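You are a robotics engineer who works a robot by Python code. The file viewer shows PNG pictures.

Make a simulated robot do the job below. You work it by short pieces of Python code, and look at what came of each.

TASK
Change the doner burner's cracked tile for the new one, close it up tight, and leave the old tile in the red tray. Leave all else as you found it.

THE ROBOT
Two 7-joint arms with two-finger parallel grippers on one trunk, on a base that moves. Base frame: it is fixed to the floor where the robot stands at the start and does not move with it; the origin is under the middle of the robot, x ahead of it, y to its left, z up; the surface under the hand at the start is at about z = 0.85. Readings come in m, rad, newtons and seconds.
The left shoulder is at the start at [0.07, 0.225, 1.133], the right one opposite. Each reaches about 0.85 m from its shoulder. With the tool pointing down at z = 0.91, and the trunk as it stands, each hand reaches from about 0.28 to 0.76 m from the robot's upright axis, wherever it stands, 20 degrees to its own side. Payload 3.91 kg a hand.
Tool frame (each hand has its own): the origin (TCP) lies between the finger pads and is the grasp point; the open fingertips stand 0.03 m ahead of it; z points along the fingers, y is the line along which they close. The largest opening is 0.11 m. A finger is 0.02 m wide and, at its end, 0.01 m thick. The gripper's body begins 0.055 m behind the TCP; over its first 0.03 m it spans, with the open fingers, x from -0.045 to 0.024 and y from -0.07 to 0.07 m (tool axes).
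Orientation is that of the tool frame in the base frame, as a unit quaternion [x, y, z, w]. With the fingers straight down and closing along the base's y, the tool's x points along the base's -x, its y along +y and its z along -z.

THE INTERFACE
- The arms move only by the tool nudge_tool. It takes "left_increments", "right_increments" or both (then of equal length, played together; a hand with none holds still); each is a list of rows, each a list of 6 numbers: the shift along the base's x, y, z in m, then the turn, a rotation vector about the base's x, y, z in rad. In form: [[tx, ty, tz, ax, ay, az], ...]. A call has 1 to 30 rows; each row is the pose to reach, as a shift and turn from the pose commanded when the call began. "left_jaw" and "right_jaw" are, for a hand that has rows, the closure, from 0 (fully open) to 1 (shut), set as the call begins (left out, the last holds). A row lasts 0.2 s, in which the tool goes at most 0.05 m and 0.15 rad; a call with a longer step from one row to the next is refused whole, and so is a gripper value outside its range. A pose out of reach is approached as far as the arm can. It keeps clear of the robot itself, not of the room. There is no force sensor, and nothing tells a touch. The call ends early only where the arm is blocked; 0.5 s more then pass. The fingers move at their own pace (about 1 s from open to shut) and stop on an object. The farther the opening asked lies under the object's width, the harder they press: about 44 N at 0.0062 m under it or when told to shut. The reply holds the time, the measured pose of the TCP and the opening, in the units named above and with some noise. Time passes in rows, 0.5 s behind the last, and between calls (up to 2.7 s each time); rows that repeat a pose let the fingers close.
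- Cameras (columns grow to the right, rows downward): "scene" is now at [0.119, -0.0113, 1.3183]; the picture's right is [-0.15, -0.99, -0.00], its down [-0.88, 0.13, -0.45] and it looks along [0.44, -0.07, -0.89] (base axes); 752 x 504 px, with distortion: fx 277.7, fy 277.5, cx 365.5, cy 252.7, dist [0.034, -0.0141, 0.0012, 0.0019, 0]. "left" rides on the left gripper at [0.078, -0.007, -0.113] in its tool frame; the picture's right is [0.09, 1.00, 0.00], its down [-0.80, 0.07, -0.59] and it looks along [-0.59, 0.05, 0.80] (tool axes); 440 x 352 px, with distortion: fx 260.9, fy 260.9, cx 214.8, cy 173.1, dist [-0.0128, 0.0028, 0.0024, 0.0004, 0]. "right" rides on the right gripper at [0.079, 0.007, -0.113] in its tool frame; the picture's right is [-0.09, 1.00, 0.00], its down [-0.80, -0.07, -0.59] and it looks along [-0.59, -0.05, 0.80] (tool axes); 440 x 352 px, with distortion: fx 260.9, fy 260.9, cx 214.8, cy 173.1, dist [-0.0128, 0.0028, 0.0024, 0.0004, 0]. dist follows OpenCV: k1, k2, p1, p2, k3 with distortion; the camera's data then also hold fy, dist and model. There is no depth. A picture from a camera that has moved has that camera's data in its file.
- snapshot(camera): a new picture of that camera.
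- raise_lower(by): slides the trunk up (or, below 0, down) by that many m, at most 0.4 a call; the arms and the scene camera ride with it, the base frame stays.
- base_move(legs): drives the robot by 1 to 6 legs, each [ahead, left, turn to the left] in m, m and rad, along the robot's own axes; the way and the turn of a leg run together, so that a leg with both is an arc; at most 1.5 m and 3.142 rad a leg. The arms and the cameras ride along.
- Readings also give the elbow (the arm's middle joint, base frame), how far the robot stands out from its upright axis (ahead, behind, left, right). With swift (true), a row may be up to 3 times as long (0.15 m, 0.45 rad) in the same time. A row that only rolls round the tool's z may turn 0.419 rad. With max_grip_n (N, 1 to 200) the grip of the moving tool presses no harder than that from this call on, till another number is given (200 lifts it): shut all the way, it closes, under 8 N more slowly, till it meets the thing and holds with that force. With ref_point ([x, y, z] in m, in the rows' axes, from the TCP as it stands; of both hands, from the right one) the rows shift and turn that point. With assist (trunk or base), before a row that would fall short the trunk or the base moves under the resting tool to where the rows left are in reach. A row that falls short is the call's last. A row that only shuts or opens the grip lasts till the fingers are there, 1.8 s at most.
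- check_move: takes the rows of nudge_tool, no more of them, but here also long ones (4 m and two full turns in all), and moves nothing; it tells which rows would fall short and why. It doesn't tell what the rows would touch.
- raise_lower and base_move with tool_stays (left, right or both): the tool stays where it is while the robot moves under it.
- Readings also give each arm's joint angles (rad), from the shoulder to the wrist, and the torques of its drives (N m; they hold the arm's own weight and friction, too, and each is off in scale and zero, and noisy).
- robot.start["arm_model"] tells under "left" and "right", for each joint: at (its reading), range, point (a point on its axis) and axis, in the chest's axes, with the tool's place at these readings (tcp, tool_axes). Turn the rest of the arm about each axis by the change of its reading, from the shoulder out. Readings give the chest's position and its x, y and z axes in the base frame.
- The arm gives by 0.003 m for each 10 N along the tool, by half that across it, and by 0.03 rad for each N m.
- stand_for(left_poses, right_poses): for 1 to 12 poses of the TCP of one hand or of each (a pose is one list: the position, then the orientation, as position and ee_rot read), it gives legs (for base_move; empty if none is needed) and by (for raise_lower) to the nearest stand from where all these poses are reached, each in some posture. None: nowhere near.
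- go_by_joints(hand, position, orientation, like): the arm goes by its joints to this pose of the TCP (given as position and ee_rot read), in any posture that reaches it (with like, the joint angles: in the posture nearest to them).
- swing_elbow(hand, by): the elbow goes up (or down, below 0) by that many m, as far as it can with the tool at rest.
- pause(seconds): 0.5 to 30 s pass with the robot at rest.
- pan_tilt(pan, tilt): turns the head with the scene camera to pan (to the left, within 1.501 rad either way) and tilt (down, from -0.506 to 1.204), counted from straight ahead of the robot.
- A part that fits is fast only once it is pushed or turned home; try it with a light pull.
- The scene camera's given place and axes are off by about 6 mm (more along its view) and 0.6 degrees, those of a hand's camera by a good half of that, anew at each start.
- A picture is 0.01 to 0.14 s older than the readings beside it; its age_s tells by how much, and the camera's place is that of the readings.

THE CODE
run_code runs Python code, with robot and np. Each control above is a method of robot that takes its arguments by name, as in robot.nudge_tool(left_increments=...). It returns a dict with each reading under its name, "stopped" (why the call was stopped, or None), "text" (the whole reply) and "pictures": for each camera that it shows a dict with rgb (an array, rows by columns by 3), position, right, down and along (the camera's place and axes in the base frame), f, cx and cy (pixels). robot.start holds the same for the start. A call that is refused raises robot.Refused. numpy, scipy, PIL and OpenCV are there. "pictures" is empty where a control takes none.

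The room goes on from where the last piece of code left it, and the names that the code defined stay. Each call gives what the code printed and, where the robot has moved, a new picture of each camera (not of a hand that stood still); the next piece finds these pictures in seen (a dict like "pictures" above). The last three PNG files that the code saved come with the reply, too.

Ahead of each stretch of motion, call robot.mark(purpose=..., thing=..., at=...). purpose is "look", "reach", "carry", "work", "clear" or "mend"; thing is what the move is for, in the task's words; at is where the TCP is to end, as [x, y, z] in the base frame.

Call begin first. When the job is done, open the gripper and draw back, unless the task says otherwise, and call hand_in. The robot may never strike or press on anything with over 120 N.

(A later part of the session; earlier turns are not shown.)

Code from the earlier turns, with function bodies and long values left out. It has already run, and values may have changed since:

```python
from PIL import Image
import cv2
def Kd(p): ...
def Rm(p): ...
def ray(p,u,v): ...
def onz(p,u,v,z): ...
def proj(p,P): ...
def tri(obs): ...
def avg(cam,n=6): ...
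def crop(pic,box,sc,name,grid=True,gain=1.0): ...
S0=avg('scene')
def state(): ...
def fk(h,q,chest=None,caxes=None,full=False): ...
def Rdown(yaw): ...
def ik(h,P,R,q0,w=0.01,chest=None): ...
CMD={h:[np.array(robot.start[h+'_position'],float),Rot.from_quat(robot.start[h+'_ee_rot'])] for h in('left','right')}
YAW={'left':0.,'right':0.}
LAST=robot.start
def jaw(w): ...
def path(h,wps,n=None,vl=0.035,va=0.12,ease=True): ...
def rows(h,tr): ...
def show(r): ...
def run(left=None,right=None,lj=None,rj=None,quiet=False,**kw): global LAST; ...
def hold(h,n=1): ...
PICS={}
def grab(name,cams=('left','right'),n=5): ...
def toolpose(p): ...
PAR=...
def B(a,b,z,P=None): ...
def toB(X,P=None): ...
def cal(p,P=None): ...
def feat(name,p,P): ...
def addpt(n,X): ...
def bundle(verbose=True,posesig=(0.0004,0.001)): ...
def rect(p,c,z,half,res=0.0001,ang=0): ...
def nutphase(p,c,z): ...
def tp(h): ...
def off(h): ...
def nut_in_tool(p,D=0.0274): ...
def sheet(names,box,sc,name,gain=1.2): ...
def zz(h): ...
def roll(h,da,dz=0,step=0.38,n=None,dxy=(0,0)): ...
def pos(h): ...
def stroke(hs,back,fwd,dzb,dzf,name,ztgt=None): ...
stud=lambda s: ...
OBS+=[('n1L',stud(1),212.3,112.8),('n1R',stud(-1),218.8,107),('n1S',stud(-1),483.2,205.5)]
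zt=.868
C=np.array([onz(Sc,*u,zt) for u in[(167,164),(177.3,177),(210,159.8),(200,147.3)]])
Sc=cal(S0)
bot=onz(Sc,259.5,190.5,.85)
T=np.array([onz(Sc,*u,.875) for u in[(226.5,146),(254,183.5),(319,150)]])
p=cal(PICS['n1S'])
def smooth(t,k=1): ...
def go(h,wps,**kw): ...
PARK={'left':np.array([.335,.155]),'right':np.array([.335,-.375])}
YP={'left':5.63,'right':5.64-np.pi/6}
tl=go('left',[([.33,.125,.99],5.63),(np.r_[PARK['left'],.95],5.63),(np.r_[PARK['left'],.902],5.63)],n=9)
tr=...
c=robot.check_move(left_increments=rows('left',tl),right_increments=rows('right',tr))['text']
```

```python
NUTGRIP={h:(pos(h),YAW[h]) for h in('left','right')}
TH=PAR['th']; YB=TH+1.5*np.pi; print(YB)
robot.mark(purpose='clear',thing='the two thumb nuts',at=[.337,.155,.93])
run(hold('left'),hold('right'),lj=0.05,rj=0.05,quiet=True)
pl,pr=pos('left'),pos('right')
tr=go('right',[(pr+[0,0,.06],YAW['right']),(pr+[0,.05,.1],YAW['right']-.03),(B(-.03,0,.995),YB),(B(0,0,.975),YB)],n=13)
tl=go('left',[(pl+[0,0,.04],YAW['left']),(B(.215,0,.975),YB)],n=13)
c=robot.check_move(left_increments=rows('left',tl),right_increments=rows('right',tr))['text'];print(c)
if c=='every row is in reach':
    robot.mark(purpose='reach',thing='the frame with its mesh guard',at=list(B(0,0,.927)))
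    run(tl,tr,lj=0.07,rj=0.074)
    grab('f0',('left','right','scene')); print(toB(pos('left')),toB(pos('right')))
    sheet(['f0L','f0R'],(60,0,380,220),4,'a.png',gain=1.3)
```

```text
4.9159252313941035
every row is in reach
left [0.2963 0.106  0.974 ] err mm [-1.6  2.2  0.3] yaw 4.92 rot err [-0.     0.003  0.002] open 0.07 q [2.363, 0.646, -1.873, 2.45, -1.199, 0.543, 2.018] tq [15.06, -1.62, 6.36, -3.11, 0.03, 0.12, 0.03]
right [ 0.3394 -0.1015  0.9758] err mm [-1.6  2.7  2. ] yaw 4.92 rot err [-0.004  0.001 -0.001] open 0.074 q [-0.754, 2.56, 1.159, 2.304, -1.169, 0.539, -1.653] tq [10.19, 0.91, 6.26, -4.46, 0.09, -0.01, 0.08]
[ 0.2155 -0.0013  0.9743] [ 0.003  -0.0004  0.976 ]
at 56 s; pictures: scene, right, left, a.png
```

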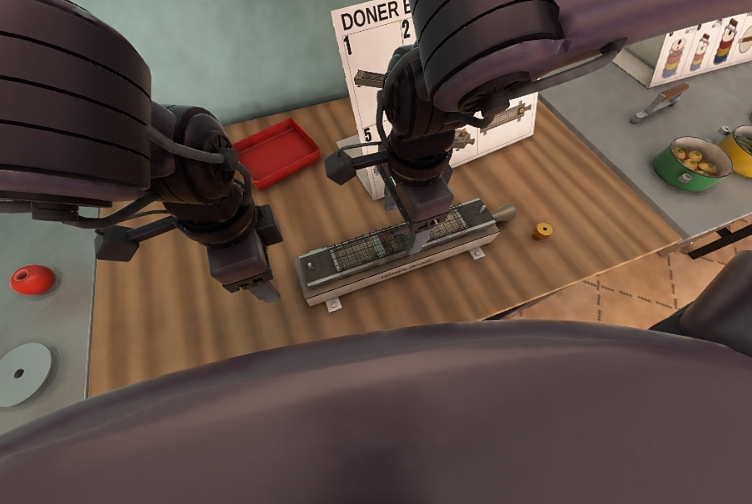

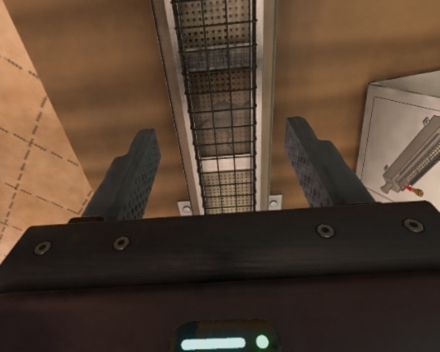

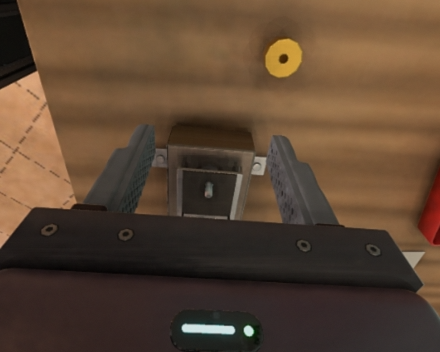

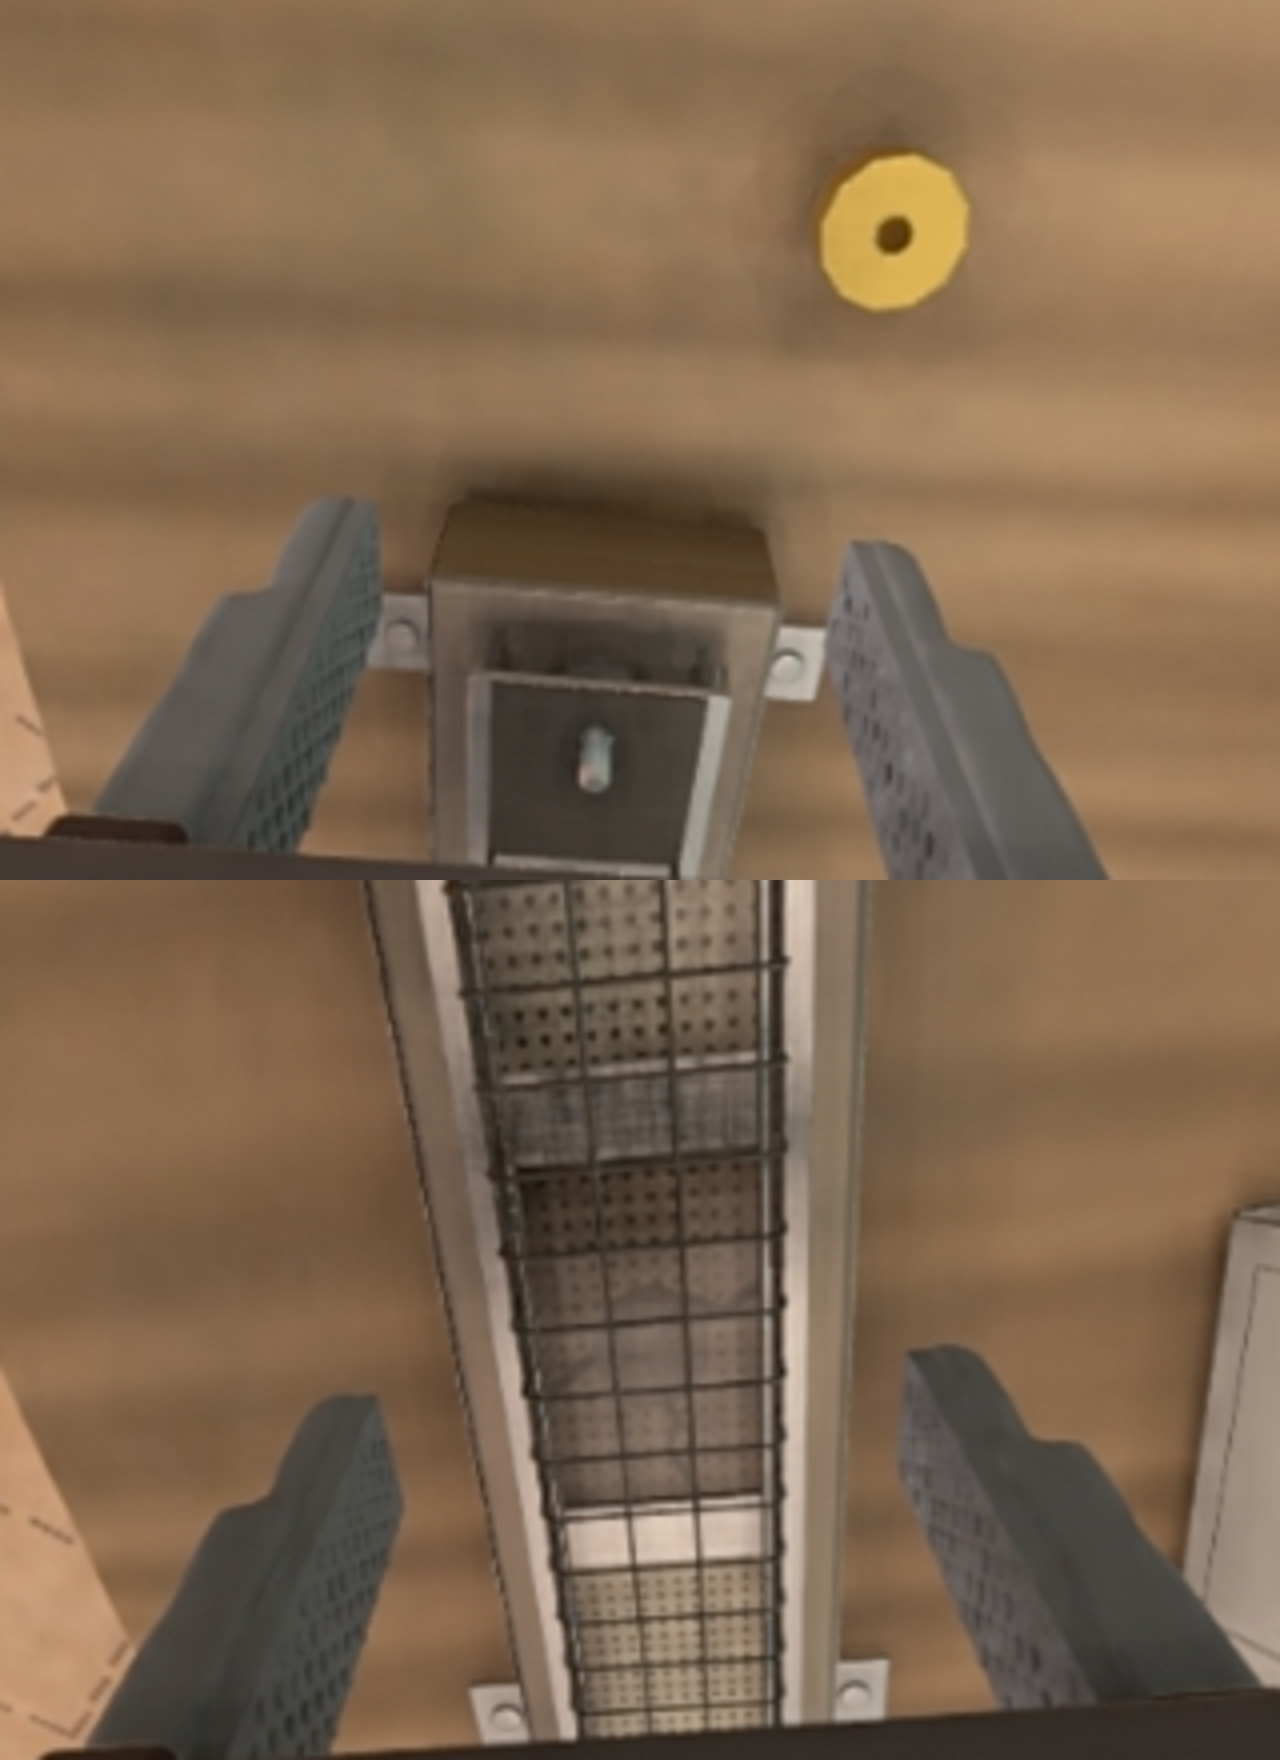

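```python
def edges(p,z,alist,bs,half=0.003):
    """for stations a along the burner: b of the strongest edge near each b in bs, on plane z"""
    q=cal(p);g=cv2.cvtColor(p['rgb'],cv2.COLOR_RGB2GRAY).astype(np.float32);out=[]
    for a in alist:
        row=[]
        for b0,sg in bs:
            bb=np.arange(b0-half,b0+half,0.0001)
            v=0
            for da in np.linspace(-.004,.004,9):
                uv=proj(q,[B(a+da,b,z) for b in bb]).astype(np.float32)
                v=v+cv2.remap(g,uv[None,:,0],uv[None,:,1],cv2.INTER_CUBIC)[0]
            d=np.convolve(np.gradient(v),np.ones(5)/5,'same')*sg; row.append(bb[3:-3][np.argmax(d[3:-3])])
        out.append(row)
    return np.array(out)
al=[.06,.04,.02,0,-.02,-.04,-.06,-.08,-.1]
print(edges(PICS['f0R'],PAR['zf'],al,[(-.0277,1),(.0277,-1)])*1000)
tr=go('right',[(B(0,0,.928),YB)],n=5)
run(right=tr)
grab('f1',('right',)); print(toB(pos('right')),(tp('right')[1]*Rdown(YB).inv()).as_rotvec())
def overlay(p,lines,box,sc,name,gain=1.3):
    from PIL import ImageDraw
    crop(p,box,sc,name,gain=gain); im=Image.open(name); d=ImageDraw.Draw(im); q=cal(p)
    for L in lines:
        L=np.array(L); P=np.concatenate([np.linspace(L[i],L[i+1],10) for i in range(len(L)-1)])
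        uv=(proj(q,P)-box[:2]+.5)*sc; d.line([tuple(x) for x in uv],fill=(0,255,0))
    im.save(name)
overlay(PICS['f1R'],[[B(.07,s*.0277,.9083),B(-.1,s*.0277,.9083)] for s in(1,-1)],(80,0,360,220),4,'a.png')
```

```text
[[-26.2  29.8]
 [-26.1  29.8]
 [-26.3  29.5]
 [-26.3  29.5]
 [-26.4  29.4]
 [-26.4  29.3]
 [-26.5  29.4]
 [-26.6  29.5]
 [-26.7  29.6]]
left [0.2962 0.1055 0.9736] err mm [-1.7  1.7 -0.1] yaw 4.92 rot err [-0.     0.003  0.002] open 0.07 q [2.361, 0.642, -1.871, 2.45, -1.197, 0.541, 2.019] tq [15.08, -0.58, 6.65, -2.96, 0.02, 0.16, -0.01]
right [ 0.3405 -0.1062  0.9288] err mm [-1.6  0.9  3. ] yaw 4.92 rot err [-0.007  0.001 -0.001] open 0.074 q [-0.895, 2.562, 1.119, 2.313, -1.159, 0.372, -1.662] tq [11.58, 0.07, 6.69, -3.63, 0.1, 0.06, 0.08]
[-0.002  -0.0005  0.9287] [-0.0039 -0.      0.0007]
at 57 s; pictures: scene, right, a.png
```

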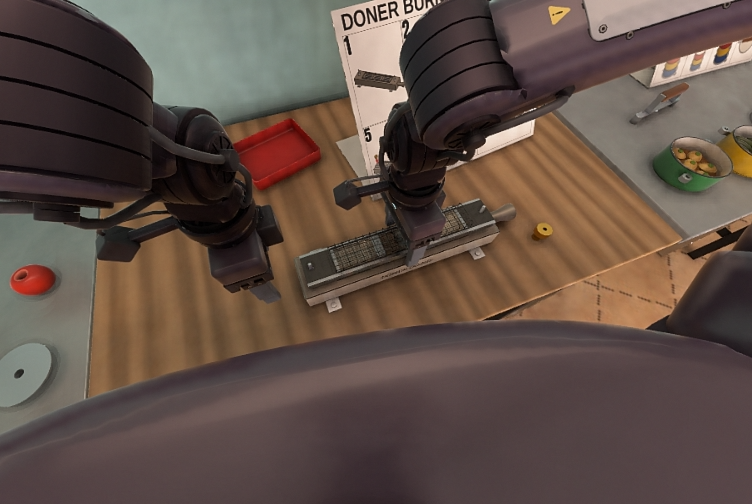

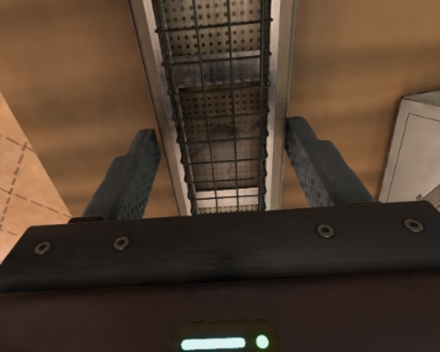

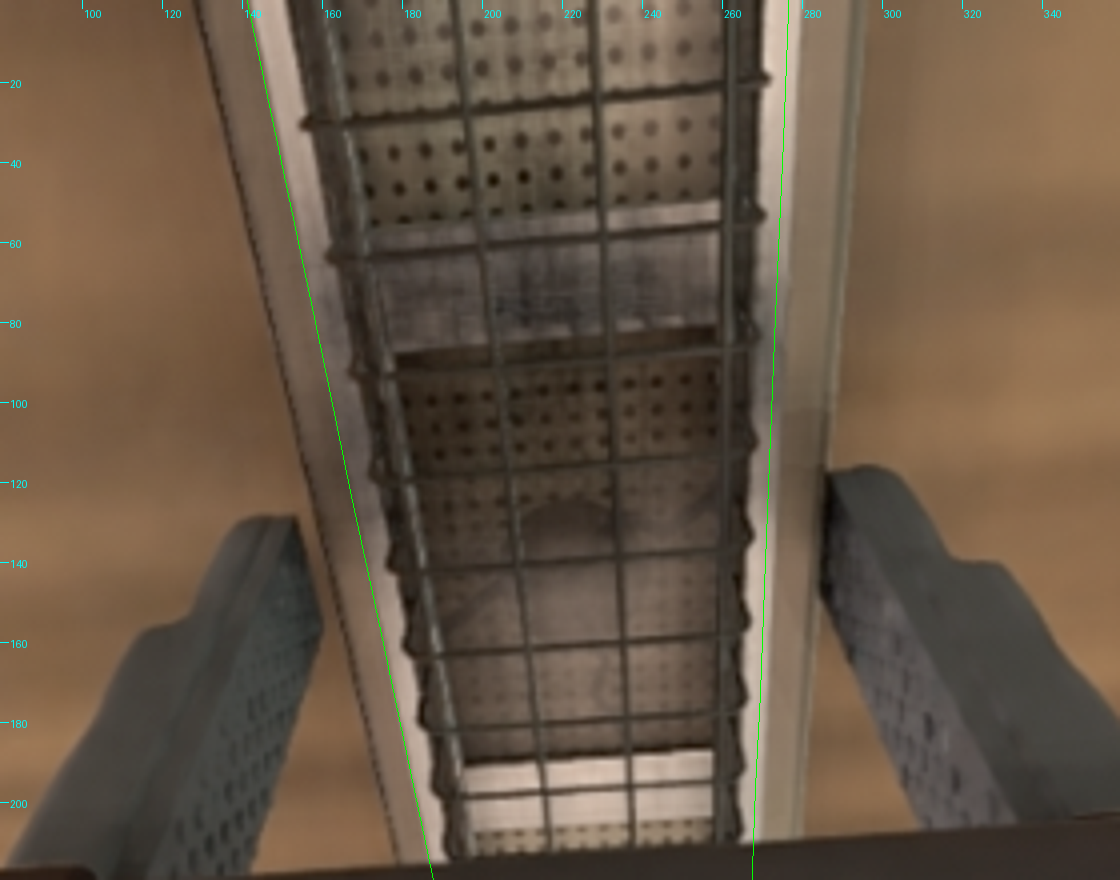

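```python
al=[.055,.045,.03,.015,0,-.015,-.03,-.04]
E=edges(PICS['f1R'],PAR['zf'],al,[(-.0265,1),(.029,-1)]);print(E.T*1000)
m=np.polyfit(al,E.mean(1),1);T,R=toolpose(PICS['f1R']);tb=toB(T);print(m,tb)
bdir=np.array([np.cos(TH),np.sin(TH),0]);adir=np.array([-np.sin(TH),np.cos(TH),0])
d=bdir*(m[1]-tb[1])+adir*0.0015+[0,0,-.001];print(d)
t=hold('right',4);t[:,:3]+=d;t[:,3]-=0.002
robot.mark(purpose='reach',thing='the frame with its mesh guard',at=list(B(0,0,.927)))
run(right=t,rj=0)
grab('f2',('left','right','scene'),n=10); print(toB(pos('right')))
crop(PICS['f2R'],(80,0,360,220),4,'a.png',gain=1.3);crop(PICS['f2L'],(160,130,270,220),10,'b.png',gain=1.5)
```

```text
[[-27.3 -27.4 -27.5 -27.4 -27.2 -27.3 -27.4 -27.4]
 [ 28.9  28.9  28.6  28.8  28.8  28.8  28.8  28.8]]
[0.0002 0.0007] [-0.0025 -0.0006  0.9286]
[ 0.001   0.0017 -0.001 ]
left [0.2962 0.1055 0.9736] err mm [-1.7  1.7 -0.1] yaw 4.92 rot err [-0.     0.003  0.002] open 0.07 q [2.361, 0.642, -1.871, 2.45, -1.197, 0.543, 2.019] tq [15.08, -0.95, 6.57, -3.19, -0.01, 0.15, 0.04]
right [ 0.3413 -0.105   0.926 ] err mm [-1.7  0.3  1.2] yaw 4.91 rot err [-0.004 -0.002  0.003] open 0.0556 q [-0.922, 2.562, 1.141, 2.307, -1.178, 0.36, -1.663] tq [11.8, -0.02, 7.0, -3.72, 0.03, 0.14, -0.06]
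[0.     0.0007 0.9258]
at 58 s; pictures: scene, right, a.png, b.png
```

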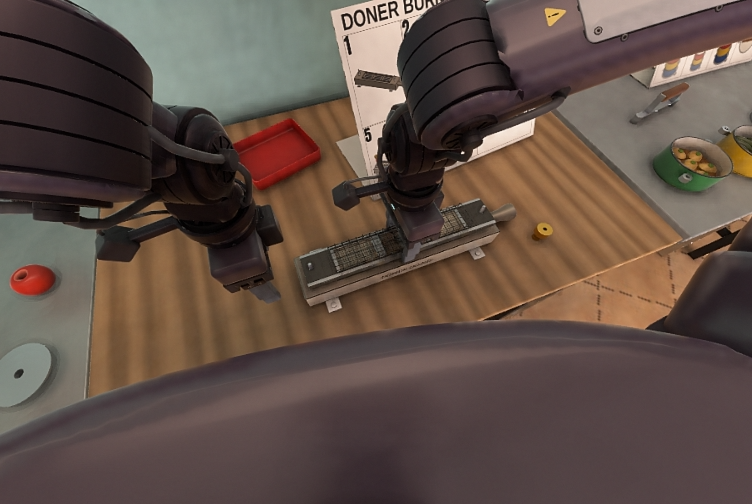

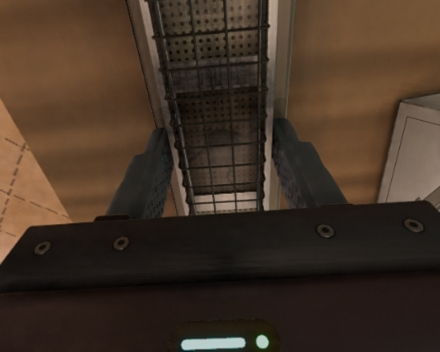

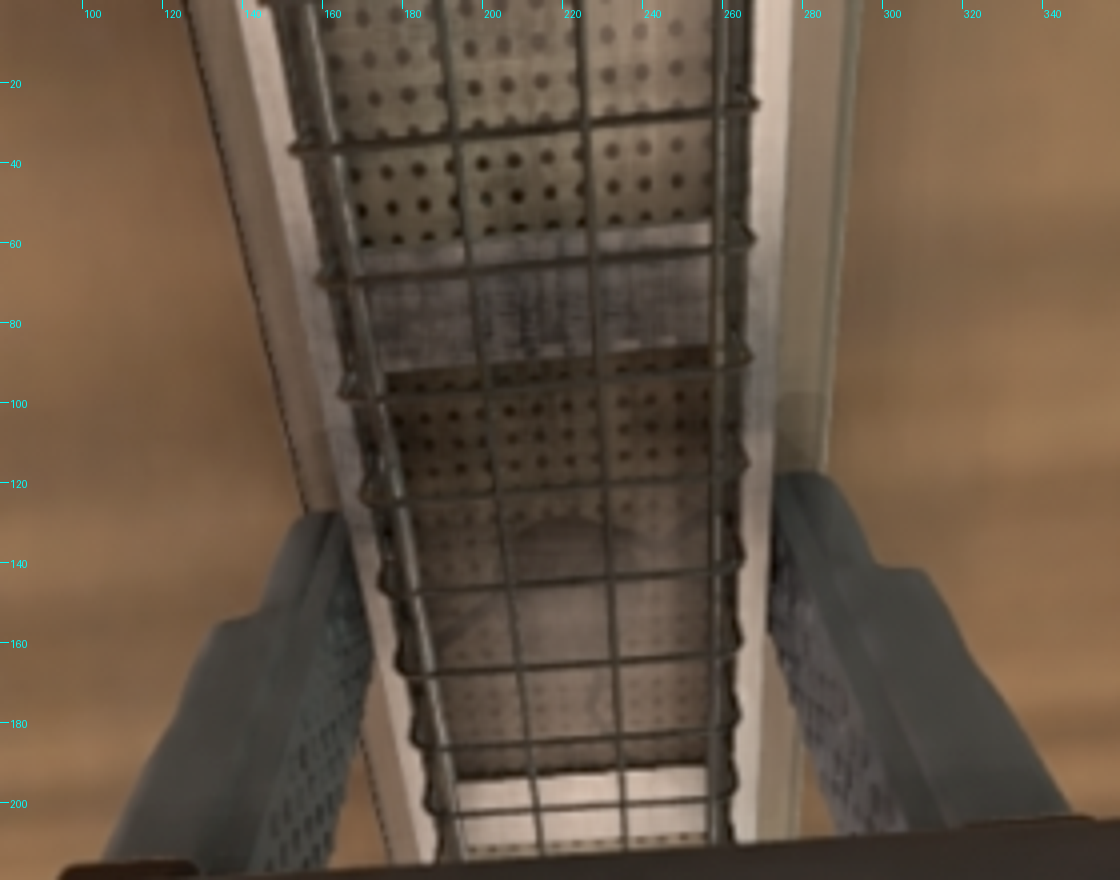

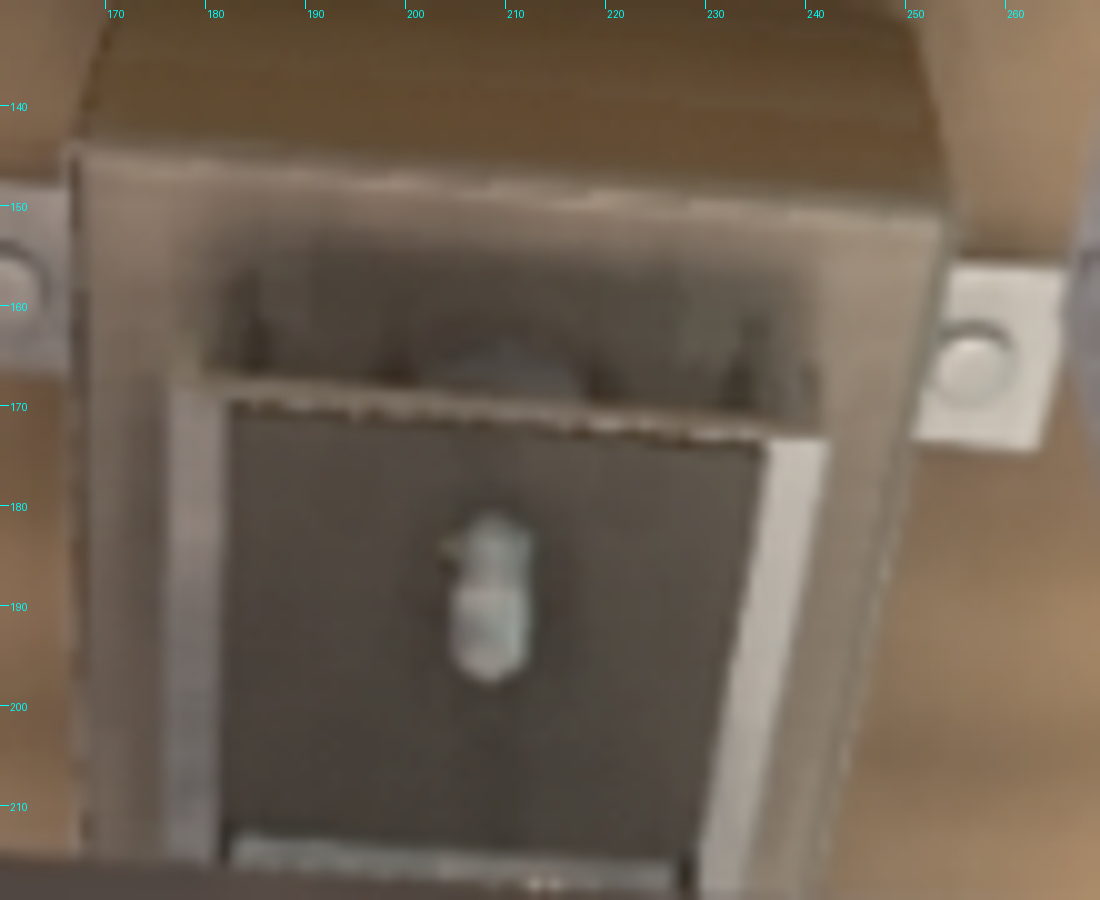

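```python
REF={'f2':(pos('right'),CMD['right'][0].copy(),YAW['right'],LAST['right_joint angles'])}
robot.mark(purpose='carry',thing='the frame with its mesh guard, off the studs',at=list(B(0,0,.97)))
run(right=path('right',[(CMD['right'][0]+[0,0,.013],YAW['right'])],n=4))
grab('f3',('left','right','scene'),n=10); print(toB(pos('right')))
REF['f3']=(pos('right'),CMD['right'][0].copy(),YAW['right'],LAST['right_joint angles'])
crop(PICS['f3R'],(80,0,360,220),4,'a.png',gain=1.3);crop(PICS['f3L'],(160,130,270,220),10,'b.png',gain=1.5)
crop(PICS['f3S'],(280,180,530,320),5,'c.png',gain=1.3)
```

```text
left [0.2962 0.106  0.9737] err mm [-1.7  2.2 -0. ] yaw 4.92 rot err [-0.     0.003  0.002] open 0.07 q [2.363, 0.642, -1.871, 2.45, -1.197, 0.543, 2.019] tq [15.34, -0.83, 6.3, -3.35, 0.0, 0.07, -0.02]
right [ 0.3405 -0.105   0.9385] err mm [-2.5  0.3  0.7] yaw 4.91 rot err [-0.008 -0.004  0.004] open 0.0556 q [-0.892, 2.553, 1.155, 2.311, -1.19, 0.393, -1.665] tq [12.72, 0.15, 7.4, -4.79, -0.62, 0.02, 0.04]
[-0.0009  0.      0.938 ]
at 59 s; pictures: scene, right, a.png, b.png, c.png
```

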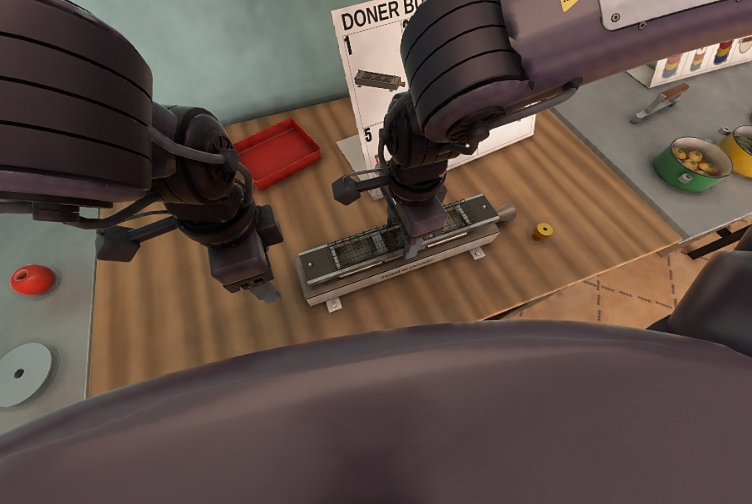

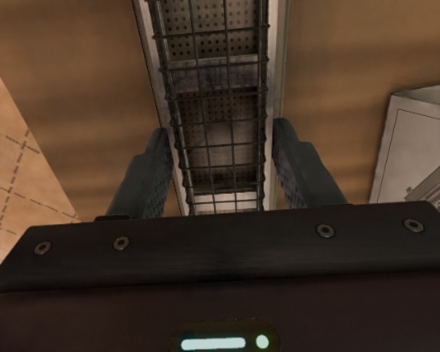

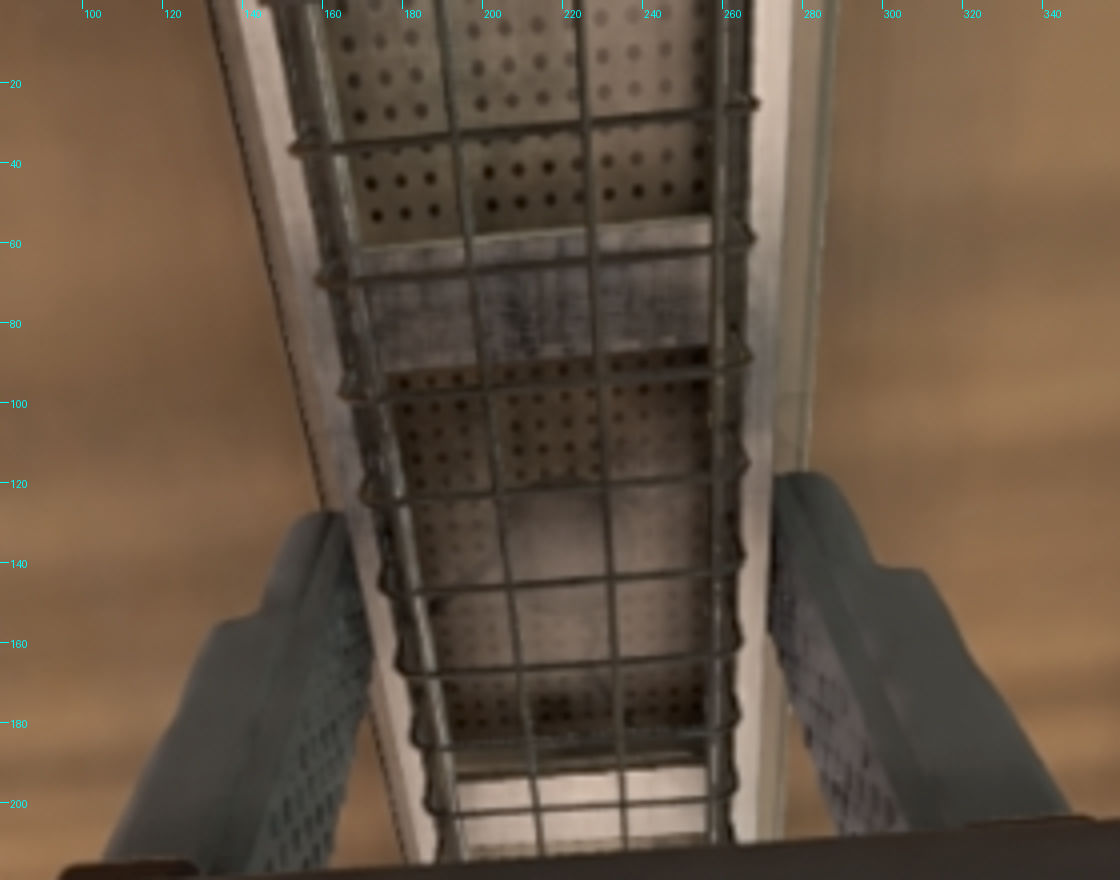

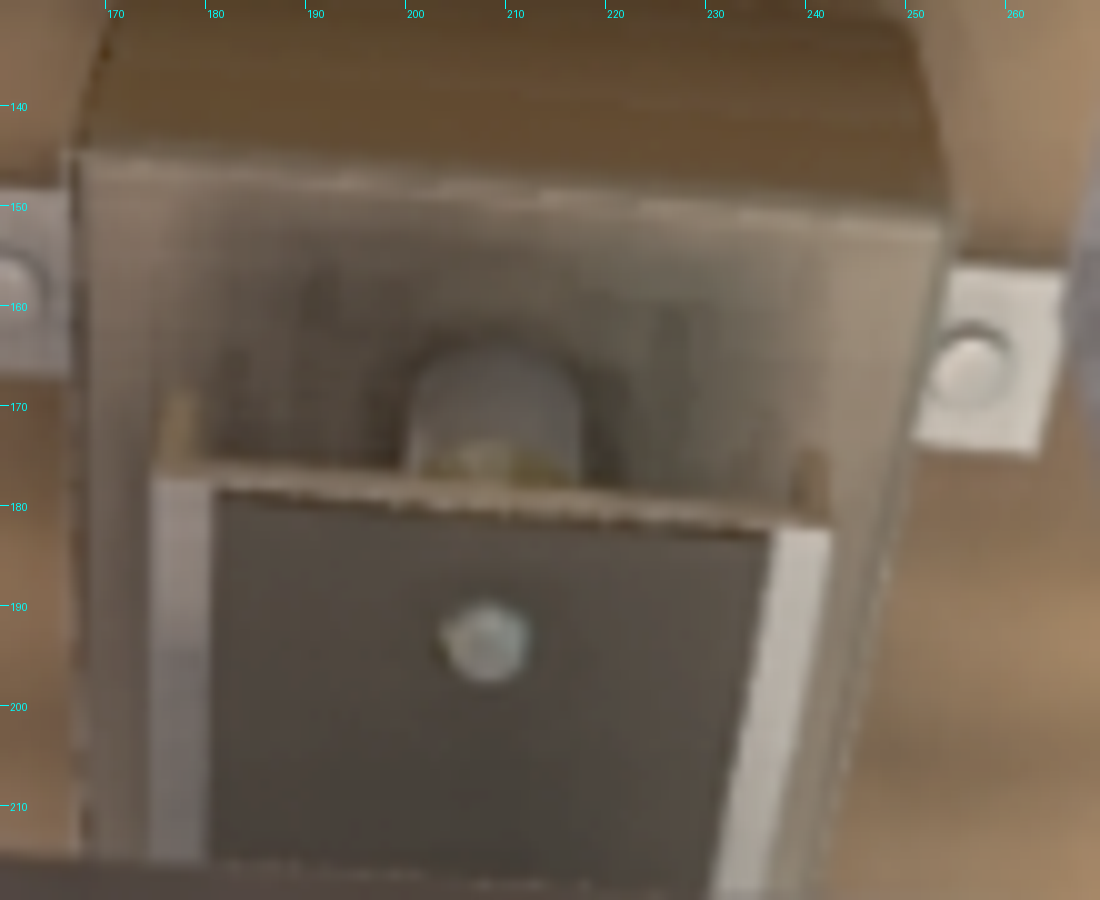

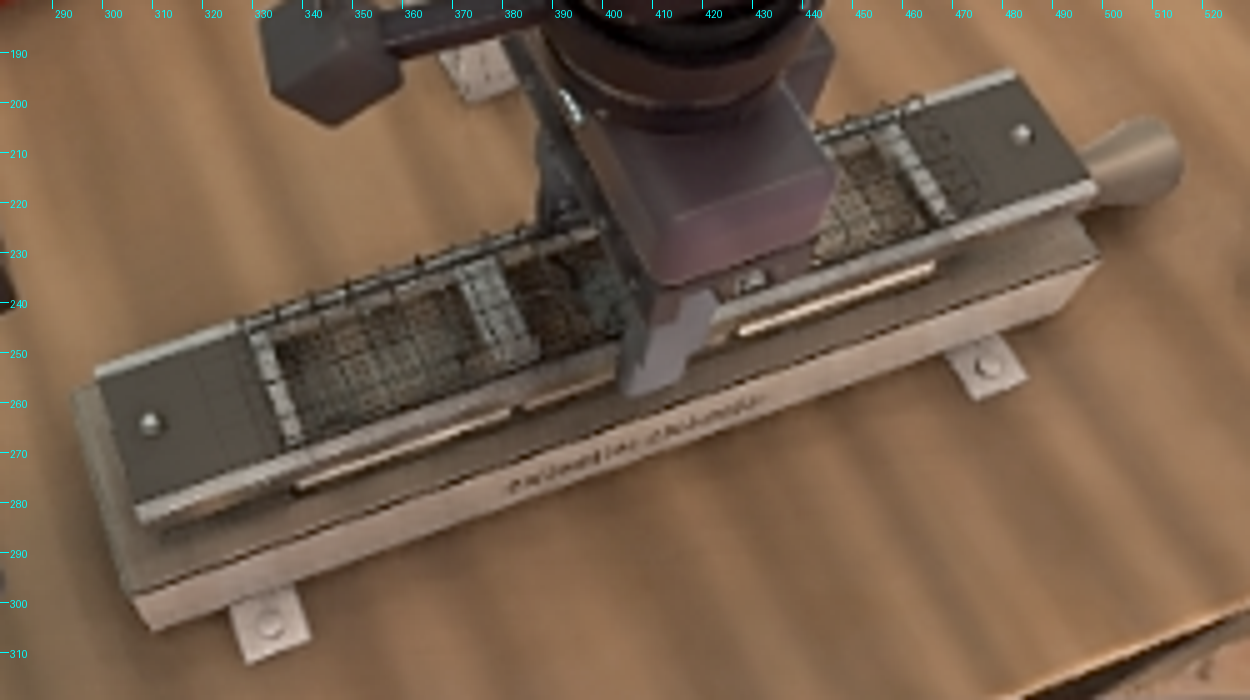

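```python
run(right=path('right',[(CMD['right'][0]+[0,0,.007],YAW['right'])],n=2),quiet=True)
grab('f4',('left','right','scene'),n=10); print(toB(pos('right')))
REF['f4']=(pos('right'),CMD['right'][0].copy(),YAW['right'],LAST['right_joint angles'])
crop(PICS['f4L'],(160,130,270,220),10,'b.png',gain=1.5)
def minjerk(h,wps,n):
    pts=np.array([np.r_[CMD[h][0],YAW[h]]]+[np.r_[p,y] for p,y in wps])
    s=np.r_[0,np.cumsum(np.maximum(np.linalg.norm(np.diff(pts[:,:3],axis=0),axis=1),np.abs(np.diff(pts[:,3]))*.25))]
    x=np.arange(1,n+1)/n; u=(3*x**2-2*x**3)*s[-1]
    return smooth(np.array([np.interp(u,s,pts[:,k]) for k in range(4)]).T)
c0=CMD['right'][0].copy();y0=YAW['right']
tr=minjerk('right',[(c0+[0,0,.028],y0),(c0+[0,0,.04]-adir*.04,y0),(c0+[0,0,.04]-adir*.29,y0)],18)
tl0=go('left',[(B(.15,0,1.0),YB),(B(0,0,.985),YB)],n=9)
tl=np.r_[hold('left',10),tl0]
tr=np.r_[tr,tr[-1:]]
c=robot.check_move(left_increments=rows('left',tl),right_increments=rows('right',tr))['text'];print(c)
print(np.round([[toB(a[:3])[0],a[2],toB(b[:3])[0],b[2]] for a,b in zip(tl,tr)],3))
```

```text
[-0.0009  0.0012  0.9449]
every row is in reach
[[ 0.213  0.974 -0.001  0.948]
 [ 0.213  0.974 -0.001  0.957]
 [ 0.213  0.974 -0.004  0.967]
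 [ 0.213  0.974 -0.015  0.976]
 [ 0.213  0.974 -0.033  0.981]
 [ 0.213  0.974 -0.055  0.984]
 [ 0.213  0.974 -0.079  0.985]
 [ 0.213  0.974 -0.105  0.985]
 [ 0.213  0.974 -0.131  0.985]
 [ 0.213  0.974 -0.158  0.985]
 [ 0.204  0.977 -0.183  0.985]
 [ 0.18   0.987 -0.208  0.985]
 [ 0.153  0.995 -0.23   0.985]
 [ 0.123  0.997 -0.25   0.985]
 [ 0.092  0.994 -0.266  0.985]
 [ 0.061  0.991 -0.279  0.985]
 [ 0.032  0.988 -0.287  0.985]
 [ 0.01   0.986 -0.291  0.985]
 [-0.003  0.985 -0.291  0.985]]
at 60 s; pictures: scene, right, b.png
```

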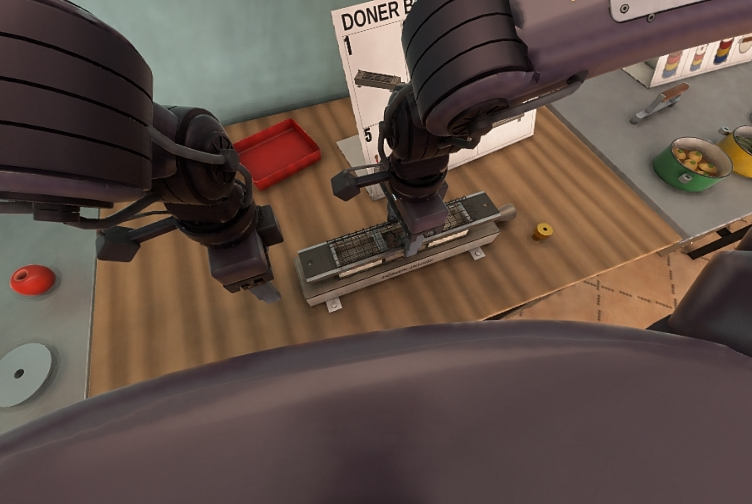

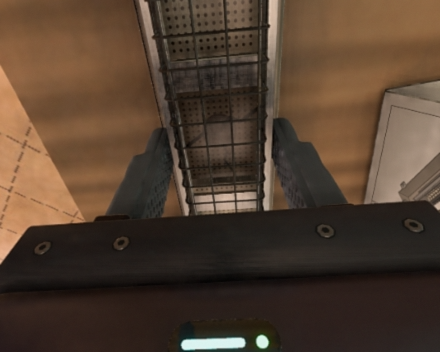

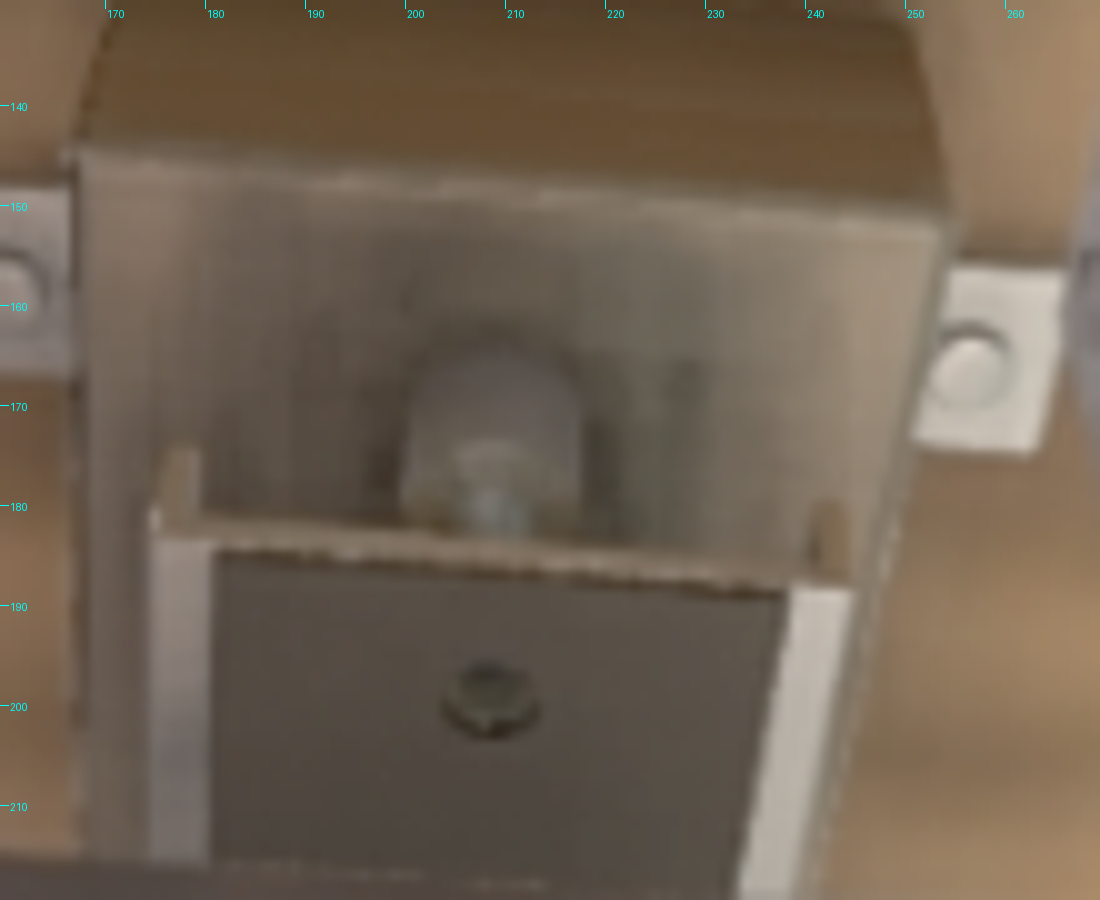

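```python
robot.mark(purpose='carry',thing='the frame with its mesh guard, aside',at=list(B(-.29,0,.985)))
run(tl,tr,lj=0.068)
grab('t0',('left','right','scene'),n=8); print(toB(pos('left')),toB(pos('right')))
crop(PICS['t0L'],(80,0,360,220),4,'a.png',gain=1.3);crop(PICS['t0S'],(280,140,700,320),3.5,'b.png',gain=1.3)
sheet(['f4R','t0R'],(120,0,300,220),4,'c.png',gain=1.5)
```

```text
left [ 0.3415 -0.1049  0.983 ] err mm [-1.3  2.2 -1.8] yaw 4.92 rot err [-0.    -0.     0.001] open 0.068 q [2.272, -0.07, -1.799, 1.784, -1.126, 0.618, 2.119] tq [19.1, 6.99, 7.27, -3.72, -0.02, 0.13, 0.03]
right [ 0.4005 -0.3895  0.9872] err mm [-1.2 -0.2  2.4] yaw 4.91 rot err [-0.003 -0.003  0.004] open 0.0556 q [-0.136, 2.262, 0.115, 2.025, -1.18, 0.569, -2.684] tq [10.22, 10.29, 7.7, -5.93, 0.05, 0.09, 0.07]
[-0.0001  0.0007  0.9831] [-0.2909  0.0011  0.9872]
at 65 s; pictures: scene, right, left, a.png, b.png, c.png
```

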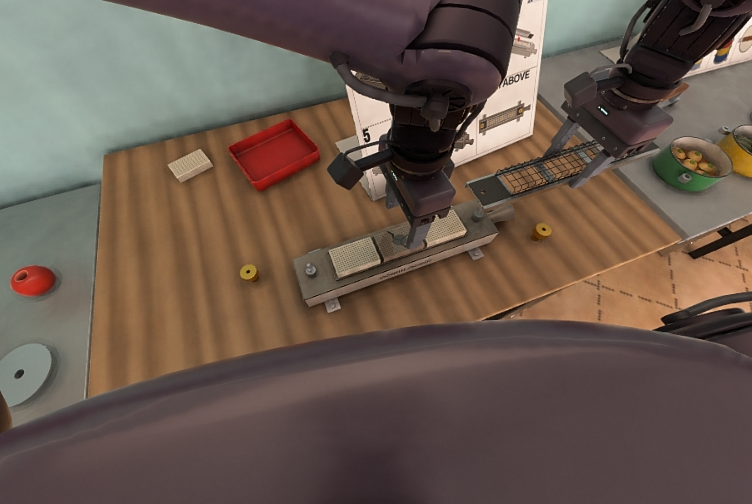

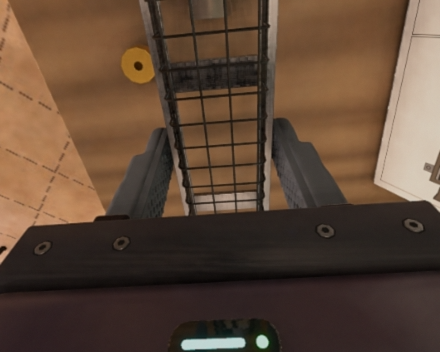

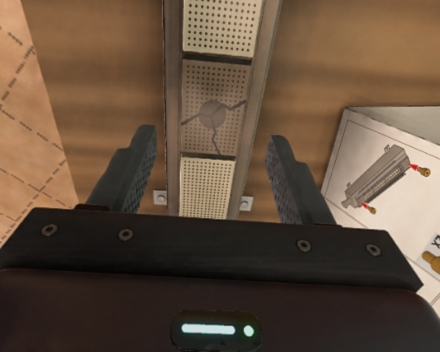

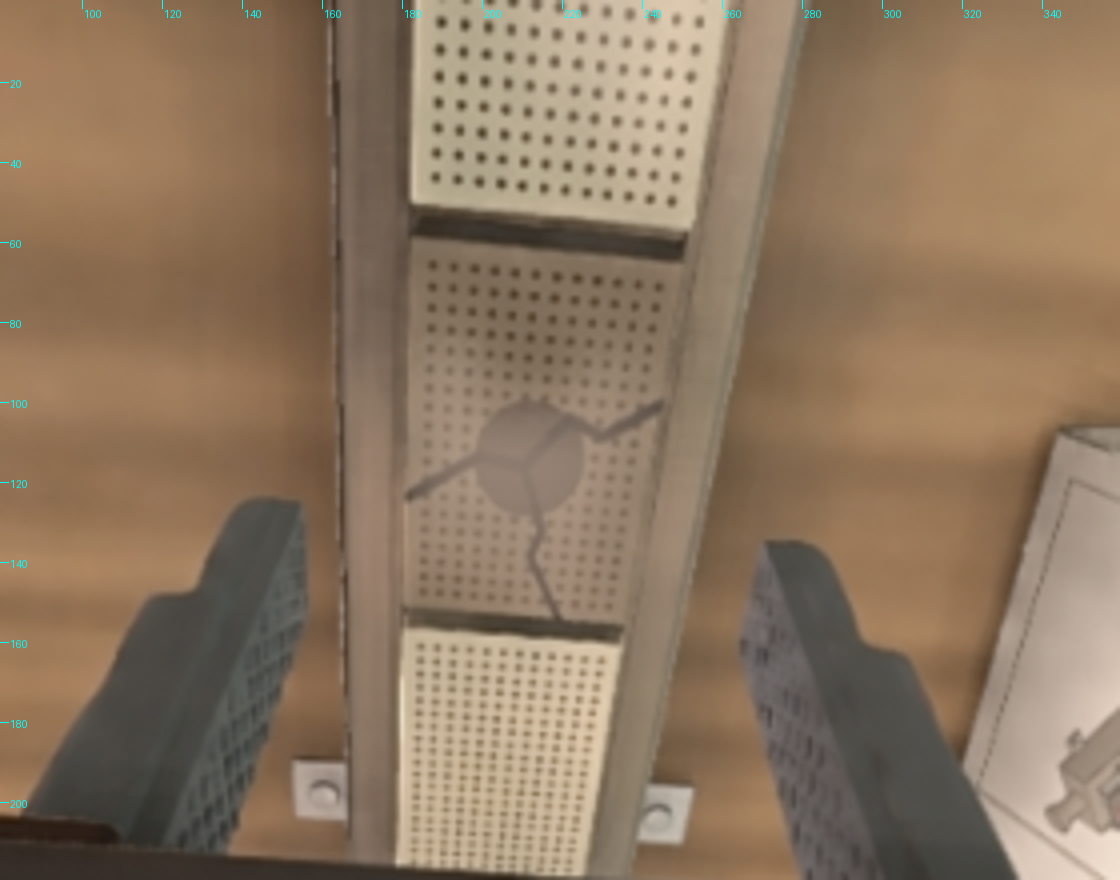

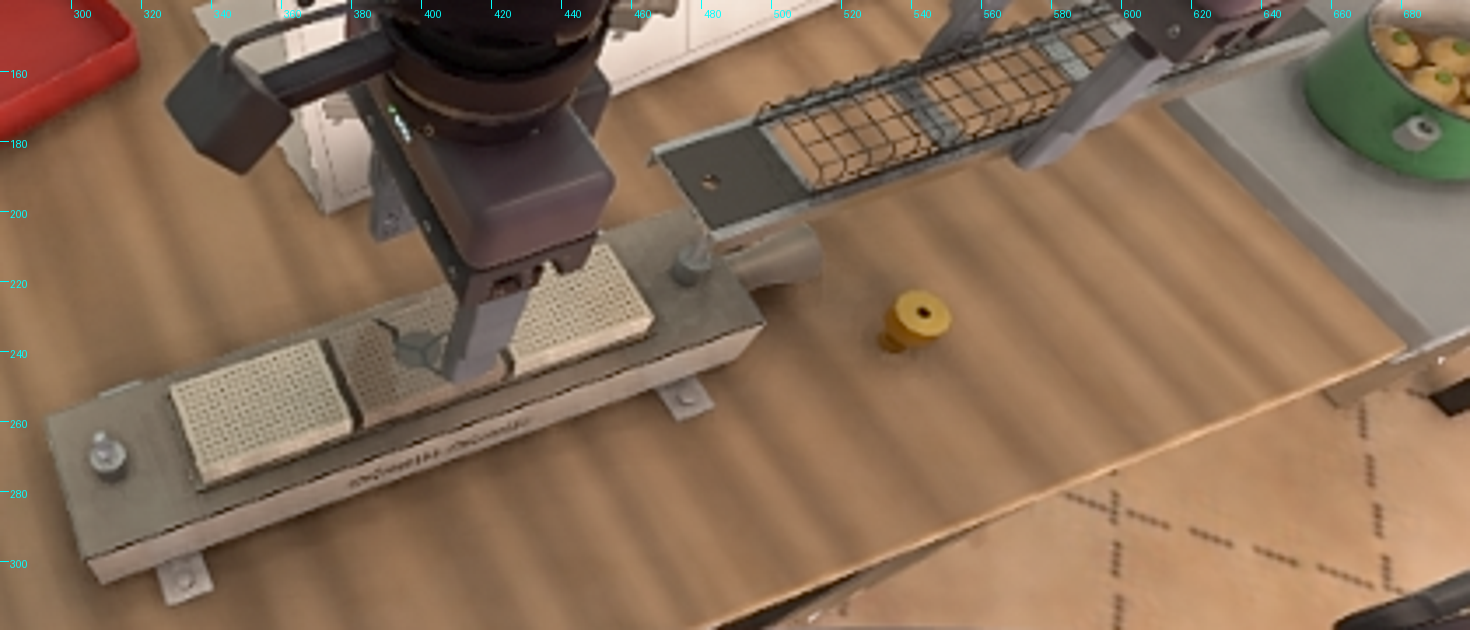

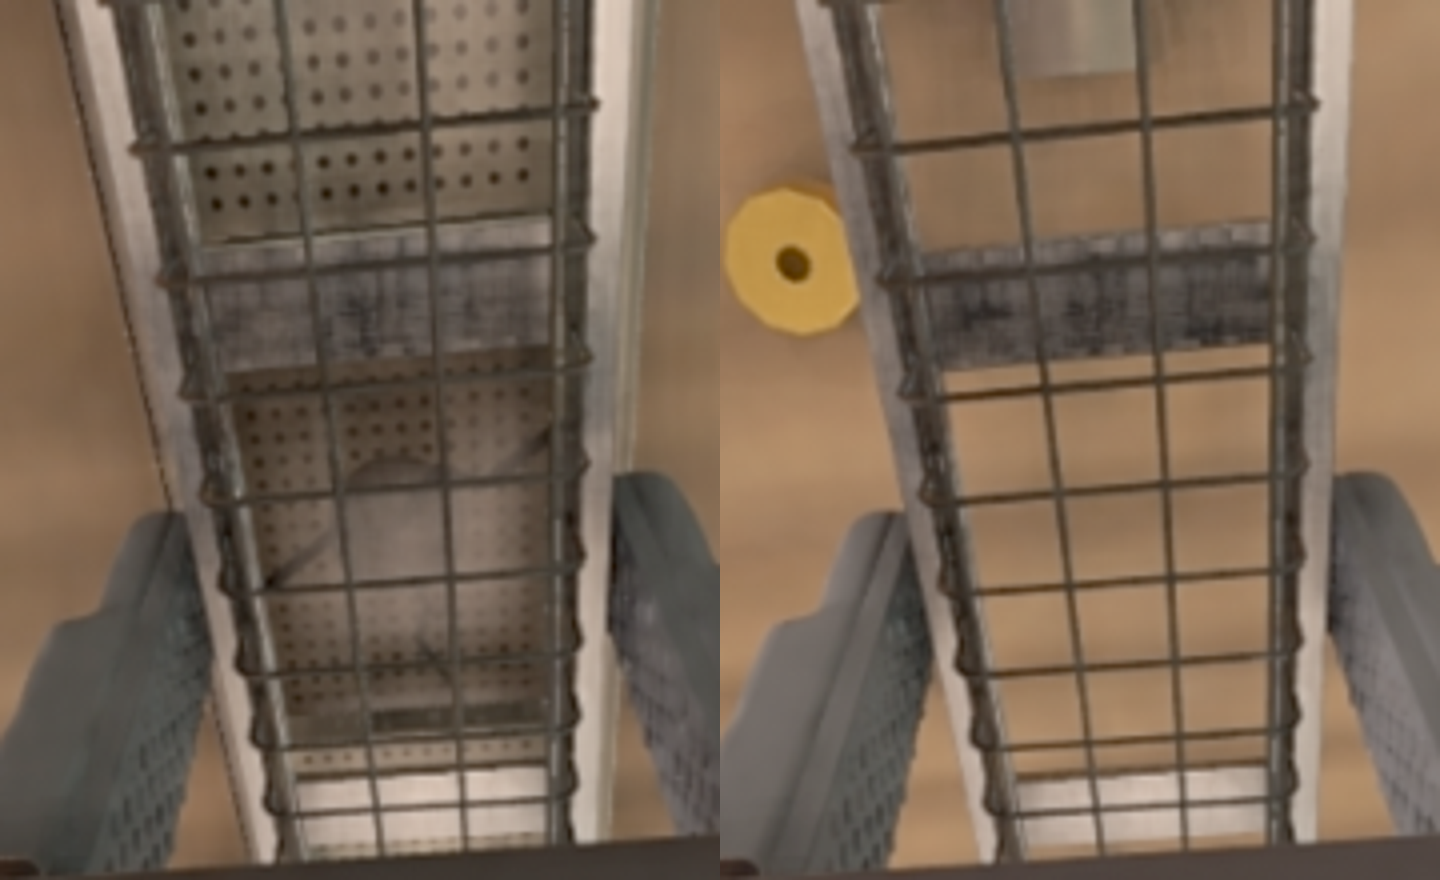

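```python
p=cal(PICS['t0L'])
for z in(.904,.906,.908):
    C=np.array([toB(onz(p,*u,z)) for u in[(181.8,58.3),(249.8,64),(235,155.5),(180,150.5)]]);print(z,C[:,:2].ravel(),C.mean(0))
print(tri([(p,211.7,113.8),(cal(PICS['t0S']),399.3,239)]))
print([toB(onz(p,*u,.906)) for u in[(182.5,50),(252,56.5),(179.8,156.3),(234.3,160)]])
crop(PICS['t0S'],(320,225,420,295),12,'a.png',gain=1.3)
s=cal(PICS['t0S'])
for z in(.906,.896,.892,.888): print(z,proj(s,[B(.117,-.024,z),B(.121,-.0275,z),B(.043,-.024,z)]).ravel())
```

```text
0.904 [ 0.0376 -0.0238  0.0382  0.0237 -0.038   0.0237 -0.0373 -0.024 ] [ 0.0001 -0.0001  0.904 ]
0.906 [ 0.0381 -0.0236  0.0386  0.0234 -0.0368  0.0234 -0.036  -0.0238] [ 0.001  -0.0001  0.906 ]
0.908 [ 0.0385 -0.0234  0.0391  0.0231 -0.0355  0.0231 -0.0348 -0.0236] [ 0.0018 -0.0002  0.908 ]
(array([ 0.3416, -0.1067,  0.9039]), [array([0.1, 0.9]), array([-0.3,  0.3])])
[array([ 0.0434, -0.0232,  0.906 ]), array([0.0436, 0.024 , 0.906 ]), array([-0.0419, -0.0239,  0.906 ]), array([-0.0415,  0.0235,  0.906 ])]
0.906 [336.8012 274.0117 335.0814 276.7477 379.798  259.2654]
0.896 [337.3761 276.347  335.693  279.0401 379.5326 261.825 ]
0.892 [337.5997 277.2555 335.9309 279.9319 379.4293 262.8215]
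0.888 [337.8199 278.1501 336.1651 280.8098 379.3276 263.8029]
at 65 s; pictures: a.png
```

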